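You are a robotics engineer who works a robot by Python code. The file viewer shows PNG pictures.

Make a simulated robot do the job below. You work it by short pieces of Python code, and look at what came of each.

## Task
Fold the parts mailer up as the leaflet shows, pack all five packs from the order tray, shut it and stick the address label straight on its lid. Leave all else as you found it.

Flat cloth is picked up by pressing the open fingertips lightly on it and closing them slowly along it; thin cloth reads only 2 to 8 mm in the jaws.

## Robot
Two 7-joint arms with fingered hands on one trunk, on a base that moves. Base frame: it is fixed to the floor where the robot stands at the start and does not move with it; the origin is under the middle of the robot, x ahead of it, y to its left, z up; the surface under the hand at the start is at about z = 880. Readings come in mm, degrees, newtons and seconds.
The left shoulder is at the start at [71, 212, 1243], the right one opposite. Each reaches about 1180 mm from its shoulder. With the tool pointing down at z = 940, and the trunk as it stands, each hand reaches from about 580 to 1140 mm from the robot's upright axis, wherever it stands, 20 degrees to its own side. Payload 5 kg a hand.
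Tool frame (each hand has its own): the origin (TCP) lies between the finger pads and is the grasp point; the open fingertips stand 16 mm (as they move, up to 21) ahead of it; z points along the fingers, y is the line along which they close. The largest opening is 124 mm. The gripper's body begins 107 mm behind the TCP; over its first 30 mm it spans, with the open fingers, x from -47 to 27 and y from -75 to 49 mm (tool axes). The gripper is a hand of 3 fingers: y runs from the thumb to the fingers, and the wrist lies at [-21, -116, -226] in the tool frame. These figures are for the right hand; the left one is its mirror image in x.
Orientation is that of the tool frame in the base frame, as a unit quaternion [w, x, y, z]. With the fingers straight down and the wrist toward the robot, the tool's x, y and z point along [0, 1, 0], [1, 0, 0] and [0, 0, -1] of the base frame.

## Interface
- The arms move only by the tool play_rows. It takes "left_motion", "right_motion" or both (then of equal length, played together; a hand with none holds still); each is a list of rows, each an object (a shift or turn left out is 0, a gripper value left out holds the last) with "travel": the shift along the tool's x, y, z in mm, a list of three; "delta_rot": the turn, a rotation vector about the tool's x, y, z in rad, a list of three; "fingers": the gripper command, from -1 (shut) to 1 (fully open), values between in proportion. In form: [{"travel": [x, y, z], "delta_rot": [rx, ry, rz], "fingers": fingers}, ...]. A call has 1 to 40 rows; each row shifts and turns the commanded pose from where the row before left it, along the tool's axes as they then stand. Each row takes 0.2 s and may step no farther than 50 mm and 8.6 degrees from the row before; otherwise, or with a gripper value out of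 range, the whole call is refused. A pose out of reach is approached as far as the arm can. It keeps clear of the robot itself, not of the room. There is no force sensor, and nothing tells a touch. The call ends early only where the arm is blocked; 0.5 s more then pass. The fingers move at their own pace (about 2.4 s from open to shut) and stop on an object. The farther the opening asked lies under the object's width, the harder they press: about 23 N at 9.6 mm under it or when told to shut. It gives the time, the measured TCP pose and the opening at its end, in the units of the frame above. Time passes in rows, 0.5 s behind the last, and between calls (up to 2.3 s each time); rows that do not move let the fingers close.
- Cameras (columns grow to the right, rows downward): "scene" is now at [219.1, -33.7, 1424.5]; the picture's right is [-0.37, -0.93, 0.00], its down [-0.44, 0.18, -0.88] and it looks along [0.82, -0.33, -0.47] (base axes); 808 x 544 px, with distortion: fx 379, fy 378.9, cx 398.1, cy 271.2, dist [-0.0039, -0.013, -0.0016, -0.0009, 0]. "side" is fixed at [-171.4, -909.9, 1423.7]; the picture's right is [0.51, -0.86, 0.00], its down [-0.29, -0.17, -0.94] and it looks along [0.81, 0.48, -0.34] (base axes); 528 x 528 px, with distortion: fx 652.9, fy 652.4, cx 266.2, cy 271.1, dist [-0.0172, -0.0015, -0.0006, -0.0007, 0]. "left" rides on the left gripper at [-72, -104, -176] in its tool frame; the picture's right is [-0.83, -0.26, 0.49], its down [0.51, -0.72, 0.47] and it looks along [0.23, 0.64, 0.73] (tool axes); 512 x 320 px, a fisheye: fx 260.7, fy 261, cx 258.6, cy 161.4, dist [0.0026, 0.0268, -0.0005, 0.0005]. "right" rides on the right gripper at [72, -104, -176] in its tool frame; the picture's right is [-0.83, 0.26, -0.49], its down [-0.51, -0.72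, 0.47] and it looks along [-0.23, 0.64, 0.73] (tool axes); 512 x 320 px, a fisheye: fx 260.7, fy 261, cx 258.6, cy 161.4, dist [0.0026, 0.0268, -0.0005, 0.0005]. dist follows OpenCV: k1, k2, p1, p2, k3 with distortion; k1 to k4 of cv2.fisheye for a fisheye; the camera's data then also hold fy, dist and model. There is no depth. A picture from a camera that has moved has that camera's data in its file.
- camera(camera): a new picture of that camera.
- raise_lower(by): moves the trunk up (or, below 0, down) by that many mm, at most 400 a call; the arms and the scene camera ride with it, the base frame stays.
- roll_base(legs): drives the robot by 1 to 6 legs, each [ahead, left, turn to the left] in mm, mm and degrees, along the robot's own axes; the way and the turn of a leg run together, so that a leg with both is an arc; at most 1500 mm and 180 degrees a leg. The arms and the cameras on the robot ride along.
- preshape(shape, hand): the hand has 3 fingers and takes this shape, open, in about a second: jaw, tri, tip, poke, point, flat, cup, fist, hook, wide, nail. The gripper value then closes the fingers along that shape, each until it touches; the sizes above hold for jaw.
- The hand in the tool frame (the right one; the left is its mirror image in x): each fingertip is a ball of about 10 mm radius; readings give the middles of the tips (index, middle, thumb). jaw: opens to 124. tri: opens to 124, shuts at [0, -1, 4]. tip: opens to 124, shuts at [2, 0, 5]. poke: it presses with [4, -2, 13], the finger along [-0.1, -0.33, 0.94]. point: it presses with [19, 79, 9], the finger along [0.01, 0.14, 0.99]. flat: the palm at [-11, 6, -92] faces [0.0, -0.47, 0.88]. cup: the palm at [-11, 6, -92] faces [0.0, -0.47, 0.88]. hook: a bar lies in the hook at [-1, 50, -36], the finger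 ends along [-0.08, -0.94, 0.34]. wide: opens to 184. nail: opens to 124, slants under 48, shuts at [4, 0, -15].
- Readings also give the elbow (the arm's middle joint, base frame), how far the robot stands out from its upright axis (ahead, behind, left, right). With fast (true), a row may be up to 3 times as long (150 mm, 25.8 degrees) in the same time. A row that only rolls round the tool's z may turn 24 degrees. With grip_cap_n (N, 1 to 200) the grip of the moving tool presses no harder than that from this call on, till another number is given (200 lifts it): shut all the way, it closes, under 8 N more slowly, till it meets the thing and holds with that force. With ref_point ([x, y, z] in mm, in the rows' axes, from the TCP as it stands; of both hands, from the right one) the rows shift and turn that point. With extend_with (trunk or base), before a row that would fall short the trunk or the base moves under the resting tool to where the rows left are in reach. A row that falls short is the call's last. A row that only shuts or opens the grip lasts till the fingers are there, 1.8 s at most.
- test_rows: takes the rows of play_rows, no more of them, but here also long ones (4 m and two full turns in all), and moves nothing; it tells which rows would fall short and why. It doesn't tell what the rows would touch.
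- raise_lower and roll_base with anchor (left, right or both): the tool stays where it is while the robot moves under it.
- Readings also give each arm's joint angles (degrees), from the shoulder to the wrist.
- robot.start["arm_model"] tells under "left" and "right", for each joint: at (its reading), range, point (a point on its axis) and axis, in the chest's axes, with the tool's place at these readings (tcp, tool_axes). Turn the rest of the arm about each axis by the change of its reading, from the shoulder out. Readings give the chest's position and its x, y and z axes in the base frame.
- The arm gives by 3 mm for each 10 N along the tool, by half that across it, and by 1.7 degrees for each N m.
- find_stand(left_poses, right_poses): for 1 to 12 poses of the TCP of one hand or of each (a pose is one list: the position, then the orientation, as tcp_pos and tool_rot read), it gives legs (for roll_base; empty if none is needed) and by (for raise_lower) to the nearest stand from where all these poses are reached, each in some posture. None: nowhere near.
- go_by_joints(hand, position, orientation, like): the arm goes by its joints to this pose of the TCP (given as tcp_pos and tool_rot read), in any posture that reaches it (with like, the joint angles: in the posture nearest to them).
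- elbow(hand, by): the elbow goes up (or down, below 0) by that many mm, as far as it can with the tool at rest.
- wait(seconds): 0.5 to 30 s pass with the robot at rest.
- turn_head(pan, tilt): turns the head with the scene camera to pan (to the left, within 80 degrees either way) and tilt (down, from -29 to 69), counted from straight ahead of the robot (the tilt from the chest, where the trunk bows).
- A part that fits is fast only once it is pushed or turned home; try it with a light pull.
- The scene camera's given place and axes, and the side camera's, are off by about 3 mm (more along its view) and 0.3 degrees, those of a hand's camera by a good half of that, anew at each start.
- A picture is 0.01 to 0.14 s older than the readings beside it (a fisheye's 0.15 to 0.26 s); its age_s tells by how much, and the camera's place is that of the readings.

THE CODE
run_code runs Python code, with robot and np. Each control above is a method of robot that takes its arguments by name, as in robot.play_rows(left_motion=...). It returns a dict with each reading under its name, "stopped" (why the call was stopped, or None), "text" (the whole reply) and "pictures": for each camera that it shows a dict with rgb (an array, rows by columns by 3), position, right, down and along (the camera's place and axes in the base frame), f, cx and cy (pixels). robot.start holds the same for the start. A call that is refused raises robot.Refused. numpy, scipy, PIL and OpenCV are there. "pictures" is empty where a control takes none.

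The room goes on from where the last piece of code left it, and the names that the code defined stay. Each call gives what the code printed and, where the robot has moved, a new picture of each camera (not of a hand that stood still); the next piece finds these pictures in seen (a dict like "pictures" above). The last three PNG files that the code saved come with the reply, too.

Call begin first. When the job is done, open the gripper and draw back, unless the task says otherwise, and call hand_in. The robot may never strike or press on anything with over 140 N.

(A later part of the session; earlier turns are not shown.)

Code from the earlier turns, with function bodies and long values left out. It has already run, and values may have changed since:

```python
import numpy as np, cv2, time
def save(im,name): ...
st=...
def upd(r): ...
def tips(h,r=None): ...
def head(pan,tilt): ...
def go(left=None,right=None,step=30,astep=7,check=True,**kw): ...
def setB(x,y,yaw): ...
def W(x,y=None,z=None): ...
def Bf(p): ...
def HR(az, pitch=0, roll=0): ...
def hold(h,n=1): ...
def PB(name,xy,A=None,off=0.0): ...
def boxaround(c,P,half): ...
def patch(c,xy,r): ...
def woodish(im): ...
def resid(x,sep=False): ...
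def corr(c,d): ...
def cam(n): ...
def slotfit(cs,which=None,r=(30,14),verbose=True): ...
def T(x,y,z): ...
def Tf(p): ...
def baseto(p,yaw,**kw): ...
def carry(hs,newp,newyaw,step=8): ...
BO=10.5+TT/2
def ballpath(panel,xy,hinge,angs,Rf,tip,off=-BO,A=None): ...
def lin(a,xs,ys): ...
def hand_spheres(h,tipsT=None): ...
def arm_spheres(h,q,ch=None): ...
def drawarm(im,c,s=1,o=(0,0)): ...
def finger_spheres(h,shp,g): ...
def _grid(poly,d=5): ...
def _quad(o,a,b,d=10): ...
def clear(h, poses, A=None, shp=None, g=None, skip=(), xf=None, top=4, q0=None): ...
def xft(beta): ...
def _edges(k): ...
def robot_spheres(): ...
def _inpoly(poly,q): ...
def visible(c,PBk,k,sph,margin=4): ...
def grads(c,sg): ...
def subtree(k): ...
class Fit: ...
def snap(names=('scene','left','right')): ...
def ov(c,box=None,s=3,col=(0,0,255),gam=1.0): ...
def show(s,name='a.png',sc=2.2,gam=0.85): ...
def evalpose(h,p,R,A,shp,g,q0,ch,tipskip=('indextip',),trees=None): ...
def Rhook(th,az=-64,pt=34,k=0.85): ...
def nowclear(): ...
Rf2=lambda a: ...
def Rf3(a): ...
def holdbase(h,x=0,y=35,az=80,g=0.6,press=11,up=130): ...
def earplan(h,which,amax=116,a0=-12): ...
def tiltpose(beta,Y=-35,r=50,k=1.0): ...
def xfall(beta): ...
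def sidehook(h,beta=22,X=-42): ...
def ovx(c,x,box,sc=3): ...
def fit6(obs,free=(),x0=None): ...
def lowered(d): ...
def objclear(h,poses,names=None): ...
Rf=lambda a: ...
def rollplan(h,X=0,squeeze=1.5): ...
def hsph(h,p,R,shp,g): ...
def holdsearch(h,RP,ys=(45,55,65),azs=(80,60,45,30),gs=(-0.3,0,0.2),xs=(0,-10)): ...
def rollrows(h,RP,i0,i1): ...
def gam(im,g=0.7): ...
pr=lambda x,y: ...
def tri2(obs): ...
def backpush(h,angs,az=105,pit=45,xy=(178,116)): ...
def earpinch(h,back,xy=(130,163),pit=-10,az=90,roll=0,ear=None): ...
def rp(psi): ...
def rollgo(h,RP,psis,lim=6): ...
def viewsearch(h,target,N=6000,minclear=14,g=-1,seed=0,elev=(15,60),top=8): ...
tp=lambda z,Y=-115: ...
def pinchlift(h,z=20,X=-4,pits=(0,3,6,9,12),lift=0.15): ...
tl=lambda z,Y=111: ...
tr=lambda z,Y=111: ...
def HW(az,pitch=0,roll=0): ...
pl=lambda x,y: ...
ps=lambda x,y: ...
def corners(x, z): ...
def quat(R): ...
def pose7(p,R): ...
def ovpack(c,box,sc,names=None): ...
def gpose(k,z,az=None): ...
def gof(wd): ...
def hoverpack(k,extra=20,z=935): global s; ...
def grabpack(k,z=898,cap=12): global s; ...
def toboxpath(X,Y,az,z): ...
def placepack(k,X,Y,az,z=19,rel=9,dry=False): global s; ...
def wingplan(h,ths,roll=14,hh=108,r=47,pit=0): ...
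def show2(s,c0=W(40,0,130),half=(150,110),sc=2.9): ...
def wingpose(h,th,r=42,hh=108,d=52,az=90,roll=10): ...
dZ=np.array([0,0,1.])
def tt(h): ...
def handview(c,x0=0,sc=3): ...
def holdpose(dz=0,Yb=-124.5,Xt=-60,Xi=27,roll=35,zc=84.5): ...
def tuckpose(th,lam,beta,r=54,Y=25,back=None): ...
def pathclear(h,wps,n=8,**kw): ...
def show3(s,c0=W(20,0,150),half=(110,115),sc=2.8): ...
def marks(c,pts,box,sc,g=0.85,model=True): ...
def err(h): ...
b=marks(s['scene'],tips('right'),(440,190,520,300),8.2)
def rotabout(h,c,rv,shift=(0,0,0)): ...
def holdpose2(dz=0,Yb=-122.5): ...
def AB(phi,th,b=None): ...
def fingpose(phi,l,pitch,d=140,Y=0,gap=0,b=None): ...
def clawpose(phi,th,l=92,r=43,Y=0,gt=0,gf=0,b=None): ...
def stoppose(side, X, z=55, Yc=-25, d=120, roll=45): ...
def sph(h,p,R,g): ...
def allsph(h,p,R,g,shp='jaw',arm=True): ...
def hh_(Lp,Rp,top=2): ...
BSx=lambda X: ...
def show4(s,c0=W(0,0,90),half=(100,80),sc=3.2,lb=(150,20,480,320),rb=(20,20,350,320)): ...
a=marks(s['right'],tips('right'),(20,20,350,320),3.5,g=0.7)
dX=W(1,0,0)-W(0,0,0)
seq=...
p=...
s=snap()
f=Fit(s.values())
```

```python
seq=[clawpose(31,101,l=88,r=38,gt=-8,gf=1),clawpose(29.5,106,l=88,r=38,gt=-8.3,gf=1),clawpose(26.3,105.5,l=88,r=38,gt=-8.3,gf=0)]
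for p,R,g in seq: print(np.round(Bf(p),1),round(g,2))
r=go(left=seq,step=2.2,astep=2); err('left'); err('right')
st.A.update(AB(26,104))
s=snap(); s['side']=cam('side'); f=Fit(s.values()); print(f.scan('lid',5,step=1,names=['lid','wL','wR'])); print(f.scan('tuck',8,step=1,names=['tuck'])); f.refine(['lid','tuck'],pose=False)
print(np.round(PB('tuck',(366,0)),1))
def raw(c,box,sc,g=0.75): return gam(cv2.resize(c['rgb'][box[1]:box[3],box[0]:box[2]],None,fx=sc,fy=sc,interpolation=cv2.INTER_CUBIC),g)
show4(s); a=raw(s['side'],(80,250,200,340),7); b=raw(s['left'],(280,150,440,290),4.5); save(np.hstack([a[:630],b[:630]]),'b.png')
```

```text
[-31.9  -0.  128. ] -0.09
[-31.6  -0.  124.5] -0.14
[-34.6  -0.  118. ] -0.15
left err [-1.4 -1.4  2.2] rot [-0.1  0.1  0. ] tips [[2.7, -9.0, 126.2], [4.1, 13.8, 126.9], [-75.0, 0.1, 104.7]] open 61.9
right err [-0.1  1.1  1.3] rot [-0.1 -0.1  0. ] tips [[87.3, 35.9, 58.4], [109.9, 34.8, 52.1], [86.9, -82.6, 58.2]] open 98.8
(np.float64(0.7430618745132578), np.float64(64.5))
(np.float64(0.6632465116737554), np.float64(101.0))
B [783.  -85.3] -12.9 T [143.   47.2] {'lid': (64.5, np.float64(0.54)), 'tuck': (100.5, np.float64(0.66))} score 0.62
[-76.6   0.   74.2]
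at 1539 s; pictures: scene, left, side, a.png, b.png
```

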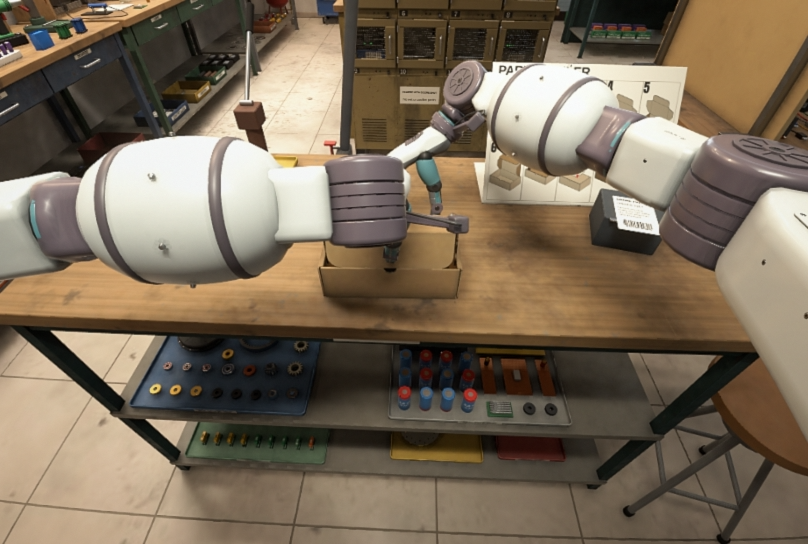

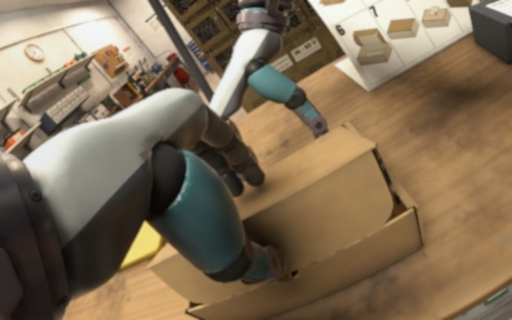

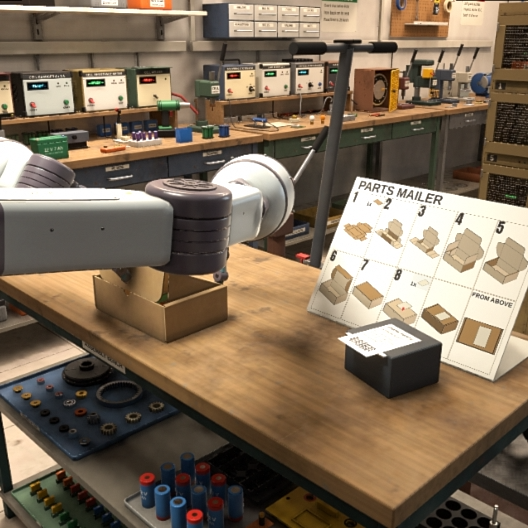

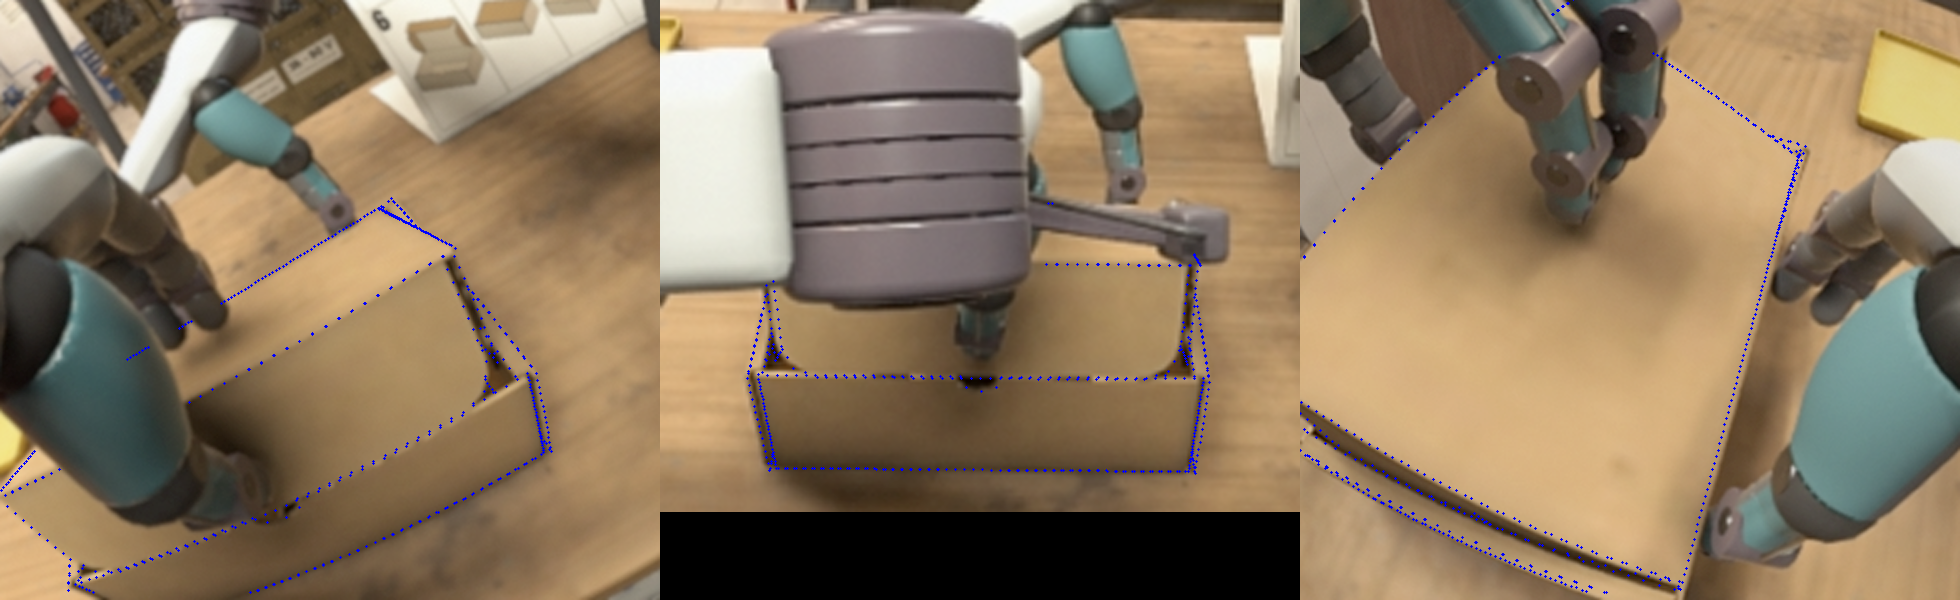

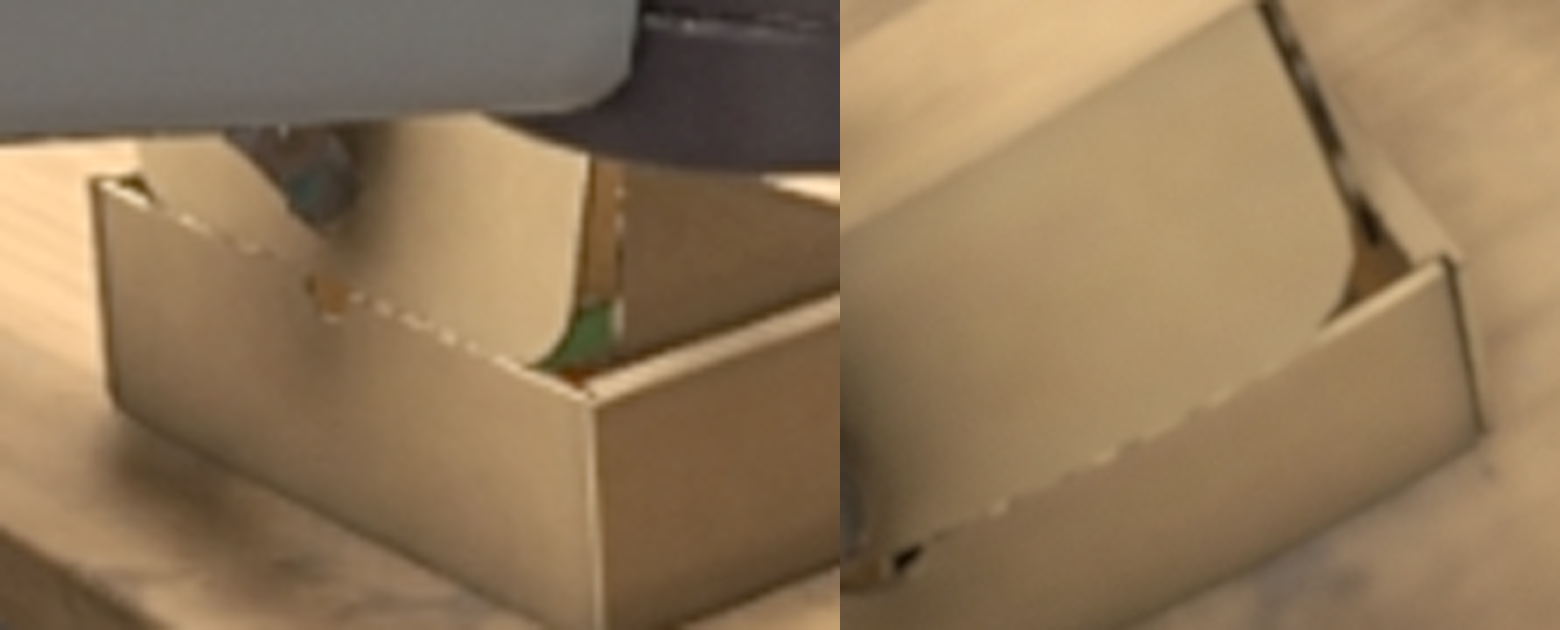

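```python
seq=[clawpose(26.8,105.5,l=88,r=38,gt=-12.5,gf=0),clawpose(23.5,104.8,l=88,r=38,gt=-12.5,gf=0),clawpose(20.5,103,l=88,r=38,gt=-11.5,gf=-1)]
for p,R,g in seq: print(np.round(Bf(p),1),round(g,2))
r=go(left=[seq[0],seq[0]]+seq[1:],step=2.5,astep=2); err('left'); err('right')
st.A.update(AB(20,102))
s=snap(); s['side']=cam('side'); f=Fit(s.values()); print(f.scan('lid',7,step=1,names=['lid','wL','wR']))
show4(s); a=raw(s['side'],(80,250,200,340),7); b=raw(s['left'],(280,150,440,290),4.5); save(np.hstack([a[:630],b[:630]]),'b.png')
```

```text
[-32.2  -0.  118.5] -0.21
[-34.8   0.  112.2] -0.2
[-37.8   0.  106.1] -0.18
left err [-0.4 -1.   1. ] rot [ 0.   0.2 -0.3] tips [[-3.4, -9.2, 115.3], [-2.2, 14.1, 117.2], [-73.0, -0.6, 89.2]] open 54.8
right err [0.2 1.  1.3] rot [-0.2 -0.2  0. ] tips [[87.0, 35.9, 58.2], [110.2, 34.7, 52.0], [87.3, -82.7, 58.3]] open 99.7
(np.float64(0.7721106007423139), np.float64(68.5))
at 1541 s; pictures: scene, left, side, a.png, b.png
```

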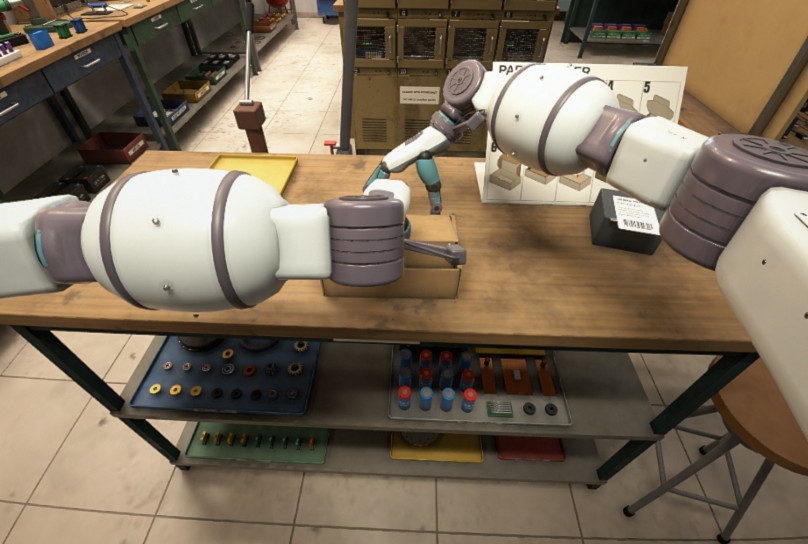

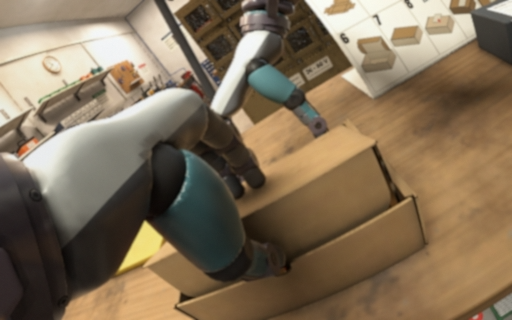

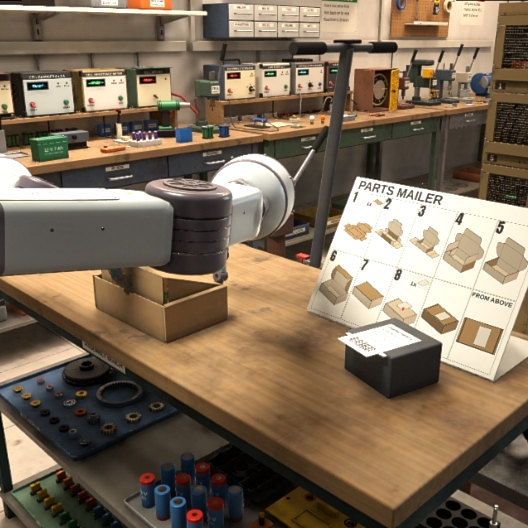

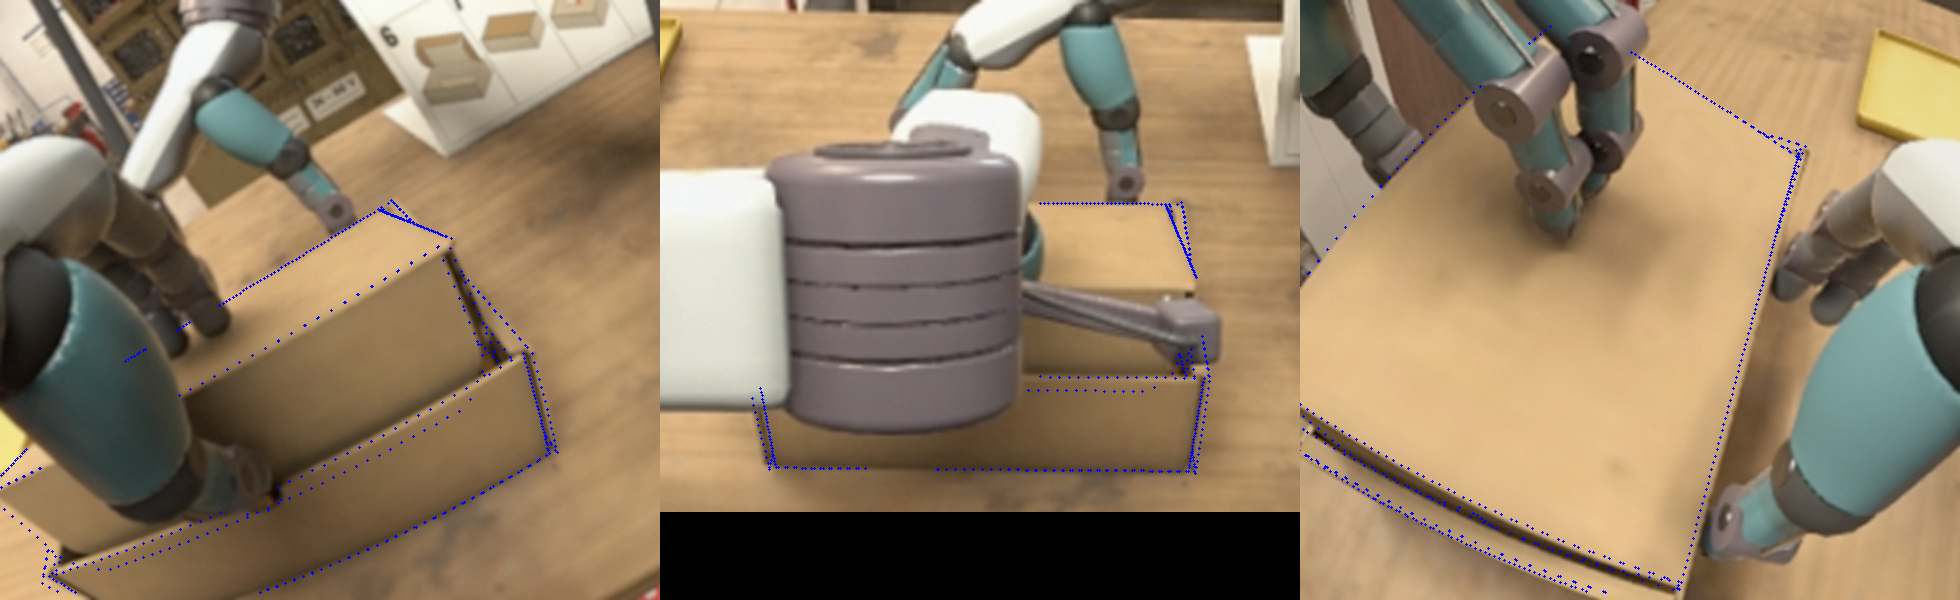

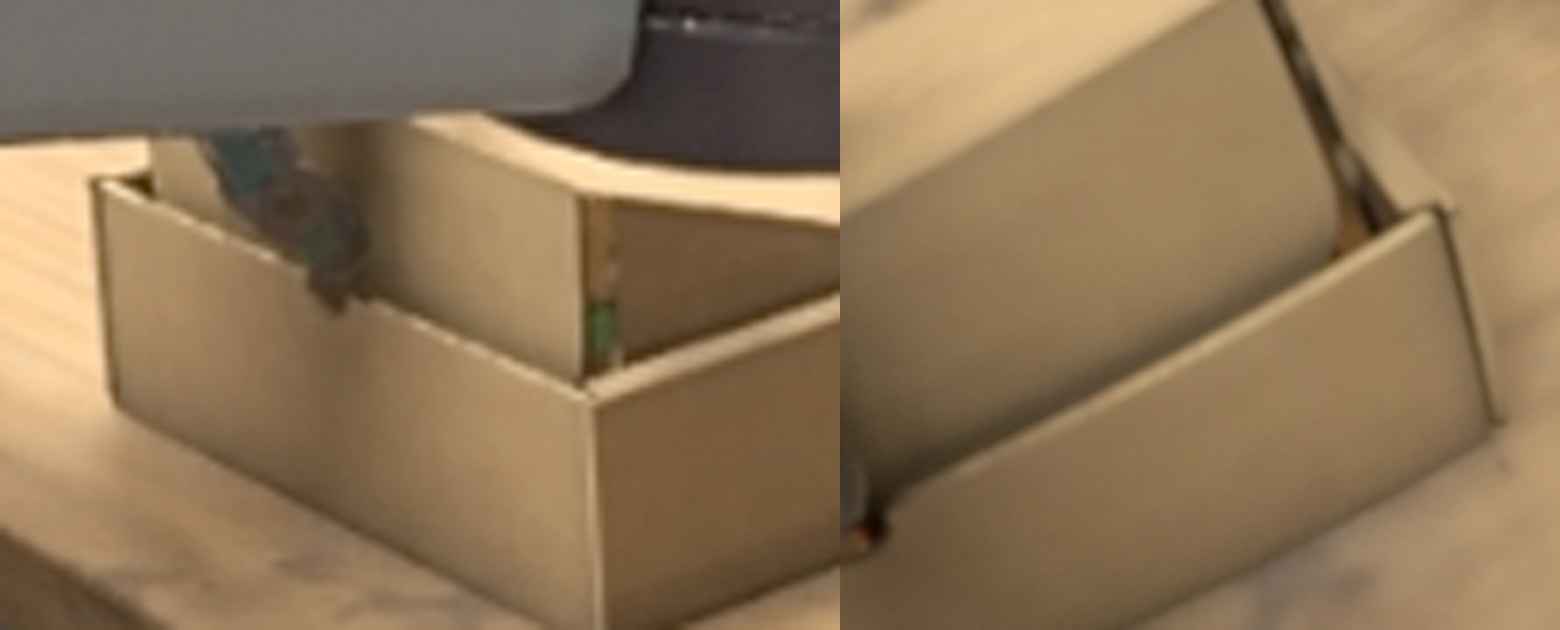

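```python
seq=[fingpose(20.5,88,16,d=80,gap=-1),fingpose(20,88,10,d=88,gap=-1),fingpose(18,89,0,d=90,gap=-1)]
seq2=[fingpose(ph,l,pt,d=90,gap=-1.5) for ph,l,pt in [(14,90,-6),(9,91,-9),(4,92,-10),(1,92,-10)]]
for (p,R,g),ph in zip(seq+seq2,[20.5,20,18,14,9,4,1]): clear('left',[(p,R)],A=AB(ph,90+ph*0.6),g=g,top=5)
r=go(left=seq,step=5,astep=5)
r=go(left=seq2,step=3,astep=4); err('left'); err('right')
st.A.update(AB(3,90))
s=snap(); s['side']=cam('side'); f=Fit(s.values()); print(f.scan('lid',9,step=1,names=['lid']))
show4(s); a=raw(s['side'],(80,250,240,350),6.3); b=raw(s['left'],(260,110,460,310),3.15); save(np.hstack([a[:630],b[:630]]),'b.png')
```

```text
left clear: [('indextip/lid', -2, 0), ('thumbtip/tuck', -1, 0), ('middletip/lid', -1, 0), ('index1/lid', 10, 0), ('thumbtip/front', 12, 0)]
left clear: [('indextip/lid', -2, 0), ('middletip/lid', -1, 0), ('thumbtip/tuck', 9, 0), ('index1/lid', 10, 0), ('middle1/lid', 17, 0)]
left clear: [('indextip/lid', -2, 0), ('middletip/lid', -1, 0), ('index1/lid', 9, 0), ('thumbtip/tuck', 15, 0), ('middle1/lid', 16, 0)]
left clear: [('indextip/lid', -2, 0), ('middletip/lid', -1, 0), ('index1/lid', 9, 0), ('middle1/lid', 14, 0), ('thumbtip/tuck', 17, 0)]
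left clear: [('indextip/lid', -1, 0), ('middletip/lid', -1, 0), ('index1/lid', 8, 0), ('middle1/lid', 12, 0), ('thumbtip/tuck', 21, 0)]
left clear: [('indextip/lid', -2, 0), ('middletip/lid', -1, 0), ('index1/lid', 8, 0), ('middle1/lid', 11, 0), ('thumbtip/tuck', 26, 0)]
left clear: [('indextip/lid', -1, 0), ('middletip/lid', -1, 0), ('index1/lid', 7, 0), ('middle1/lid', 10, 0), ('thumbtip/tuck', 28, 0)]
left err [ 1.3 -1.1  1.5] rot [-0.  -0.3  0. ] tips [[-16.3, -10.7, 87.7], [-15.9, 14.8, 88.9], [-103.5, -1.2, 104.7]] open 69.0
right err [0.8 0.7 1.6] rot [-0.2 -0.2 -0.1] tips [[87.7, 35.5, 58.4], [110.9, 34.3, 52.2], [87.7, -82.9, 60.1]] open 97.6
(np.float64(0.6654509719879175), np.float64(95.5))
at 1545 s; pictures: scene, left, side, a.png, b.png
```

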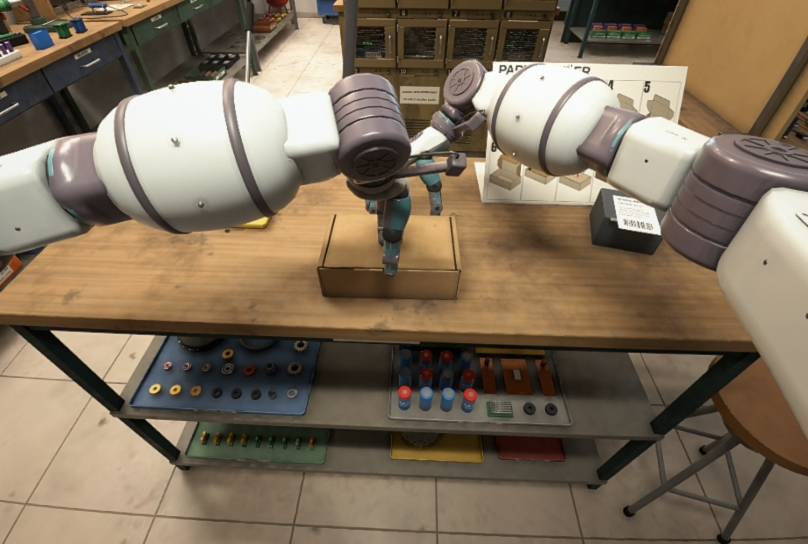

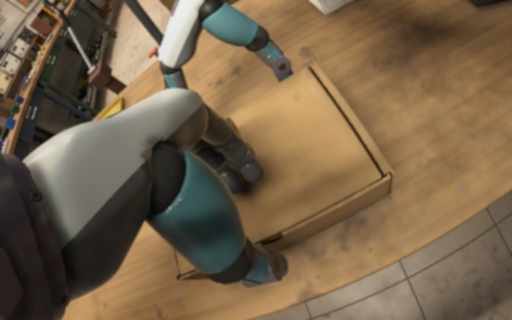

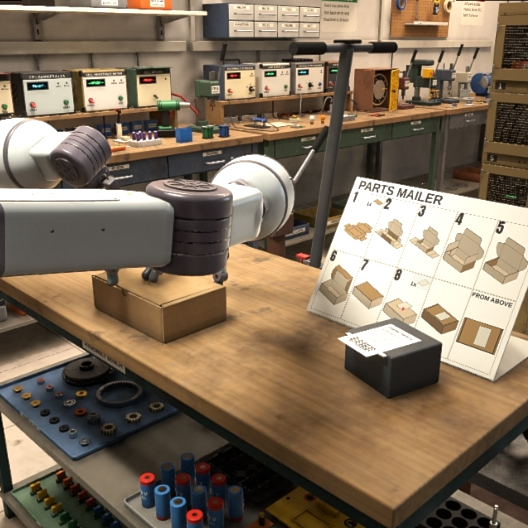

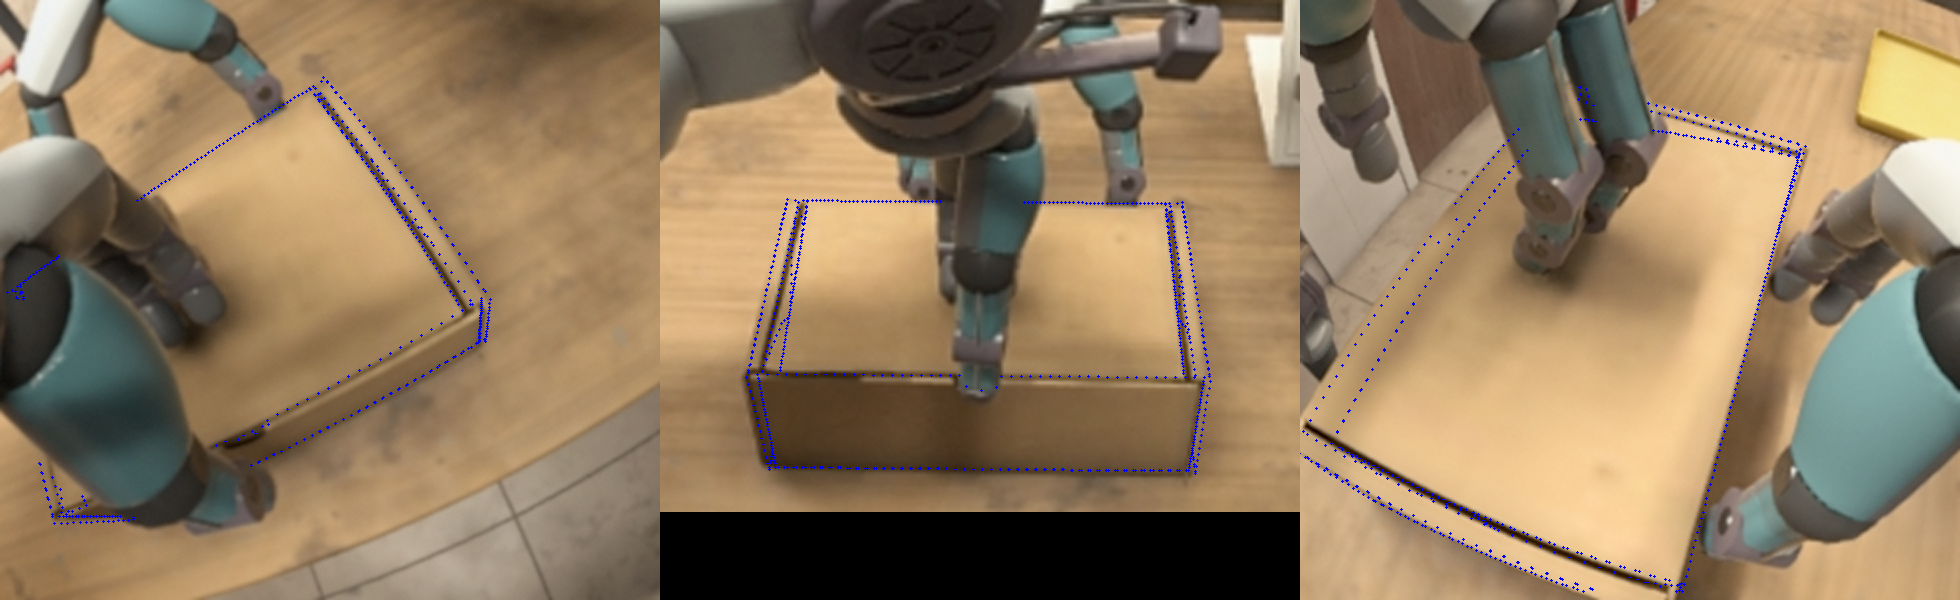

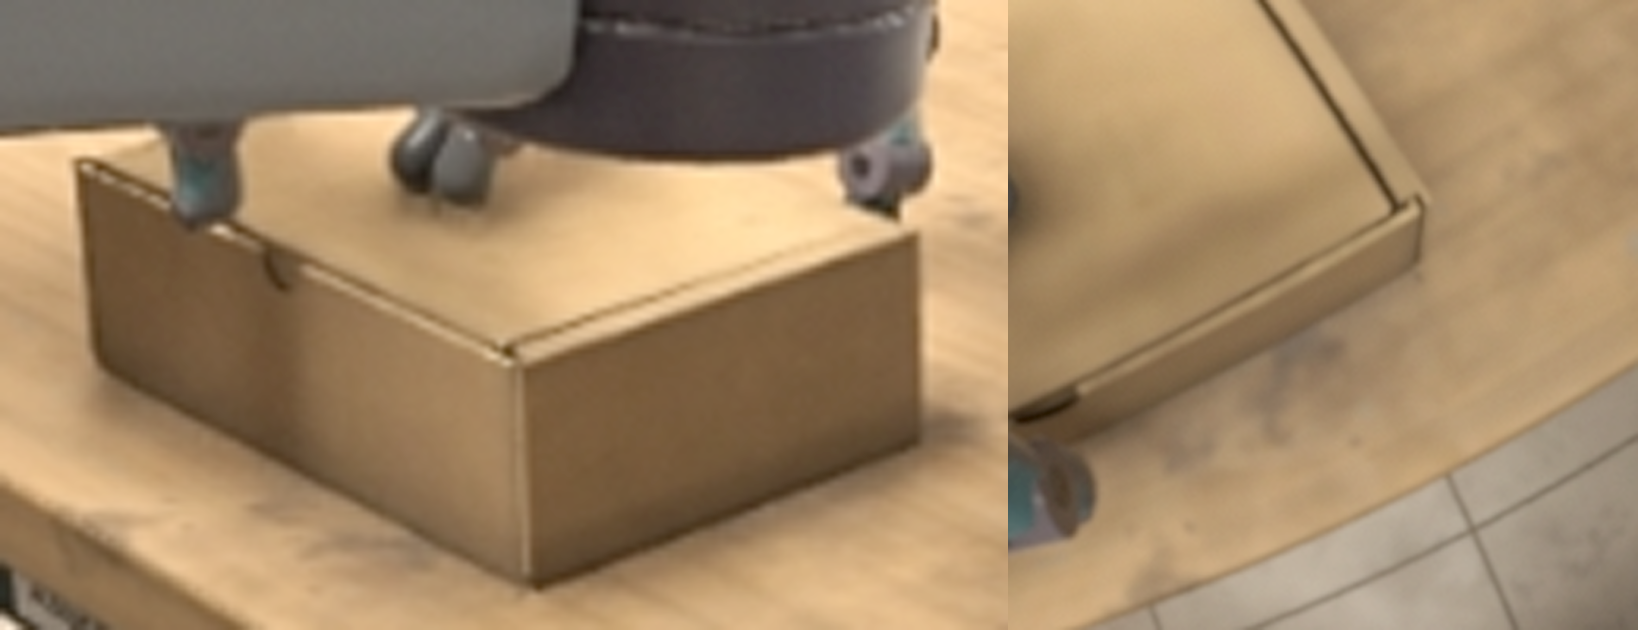

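```python
p,R=st.cmd['left']; g=st.g['left']
r=go(left=[(p-dZ*0.8,R,g)]); upd(robot.wait(seconds=30)); err('left')
a0=raw(cam('side'),(80,250,240,350),6)
r=go(left=[(p+dZ*12,R,g),(p+dZ*50,R,g)],step=4)
upd(robot.wait(seconds=3))
a1=raw(cam('side'),(80,250,240,350),6)
save(np.hstack([a0,a1]),'b.png')
st.A.update(AB(0,90)); s=snap(); show4(s)
```

```text
left err [-0.4 -0.6  0.7] rot [-0.1  0.  -0.1] tips [[-18.1, -10.3, 85.8], [-16.4, 15.5, 86.5], [-105.2, -0.6, 103.4]] open 69.4
at 1582 s; pictures: scene, left, side, b.png, a.png
```

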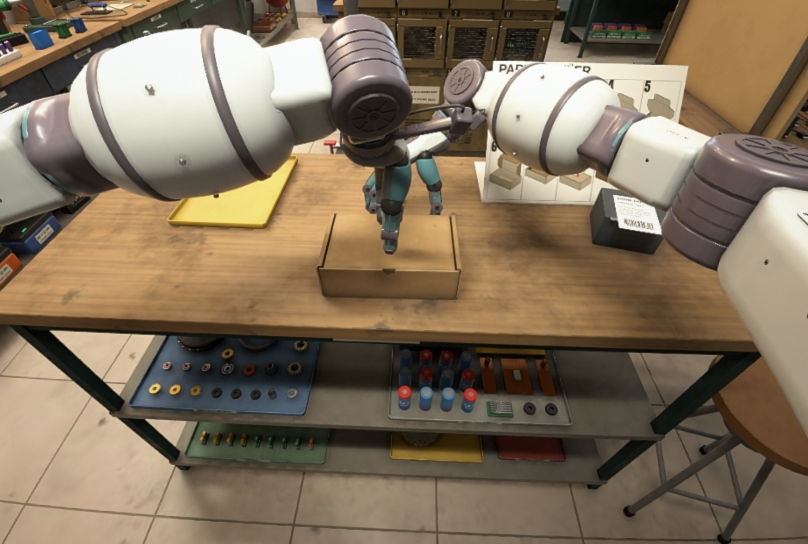

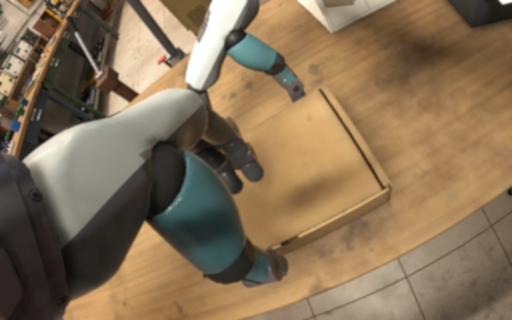

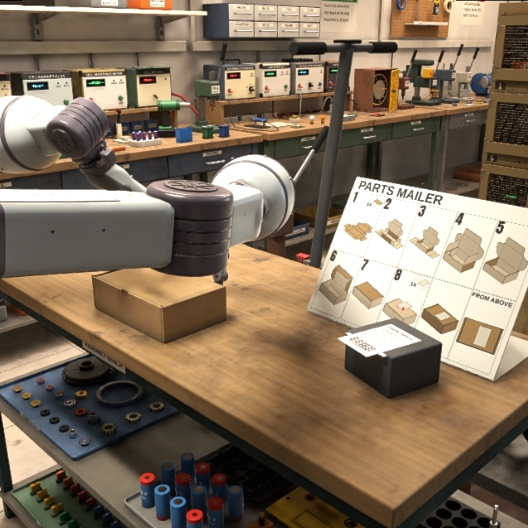

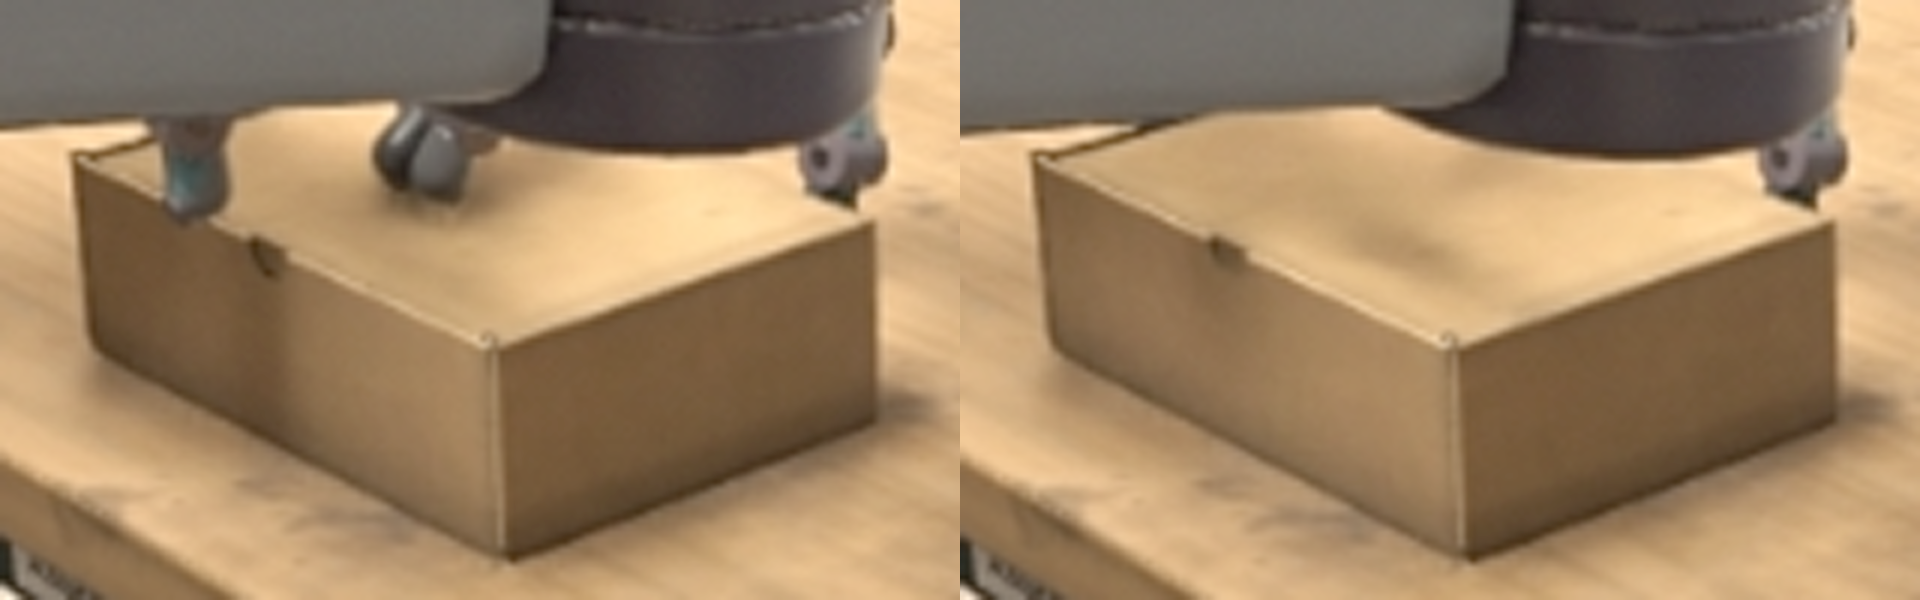

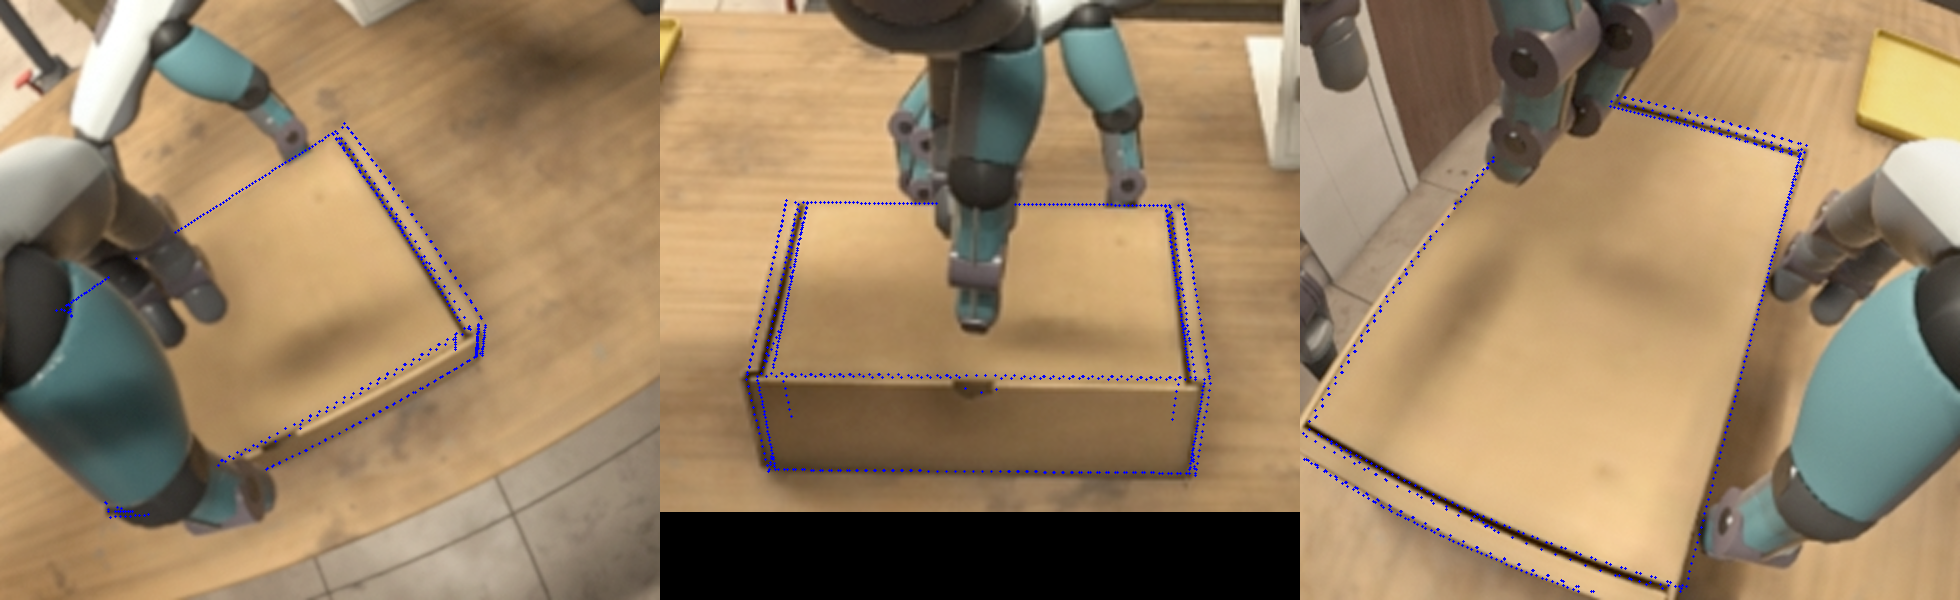

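```python
p,R=st.cmd['right']; g=st.g['right']
wr=[(p+dX*15+dZ*5,R,g),(p+dX*10+dZ*60,R,g),(W(20,-250,190),HR(40,0,0),0.0)]
pathclear('right',wr)
pl_,Rl=st.cmd['left']
wl=[(W(-60,200,200),HR(-20,0,0),0.0)]
pathclear('left',wl)
r=go(left=wl,step=25); r=go(right=wr,step=20)
upd(head(-25,40)) if False else head(-25,40)
s=snap(); s['side']=cam('side')
c=s['scene']; 
save(raw(c,boxaround(c,np.array([770,-580,950.]),(70,50)),7,1.0),'a.png')
save(raw(s['side'],(330,300,460,410),8,1.0),'b.png')
save(raw(c,boxaround(c,np.array([900,-560,1000.]),(120,80)),6,1.0),'c.png')
```

```text
right clear: [('indextip/back', 1, 0), ('thumbtip/back', 3, 0), ('index1/back', 4, 0), ('index1/lid', 5, 0)]
right {'leaflet': (122, 'wristj', 7), 'disp': (179, 'thumbtip', 23), 'table(arm)': (208, 'fore', 0)}
left clear: [('indextip/lid', 58, 0), ('middletip/lid', 59, 0), ('index1/lid', 66, 0), ('middle1/lid', 69, 0)]
left {'leaflet': (351, 'index1', 0), 'disp': (427, 'index1', 0), 'table(arm)': (282, 'elbow', 0)}
at 1589 s; pictures: scene, right, left, side, a.png, b.png, c.png
```

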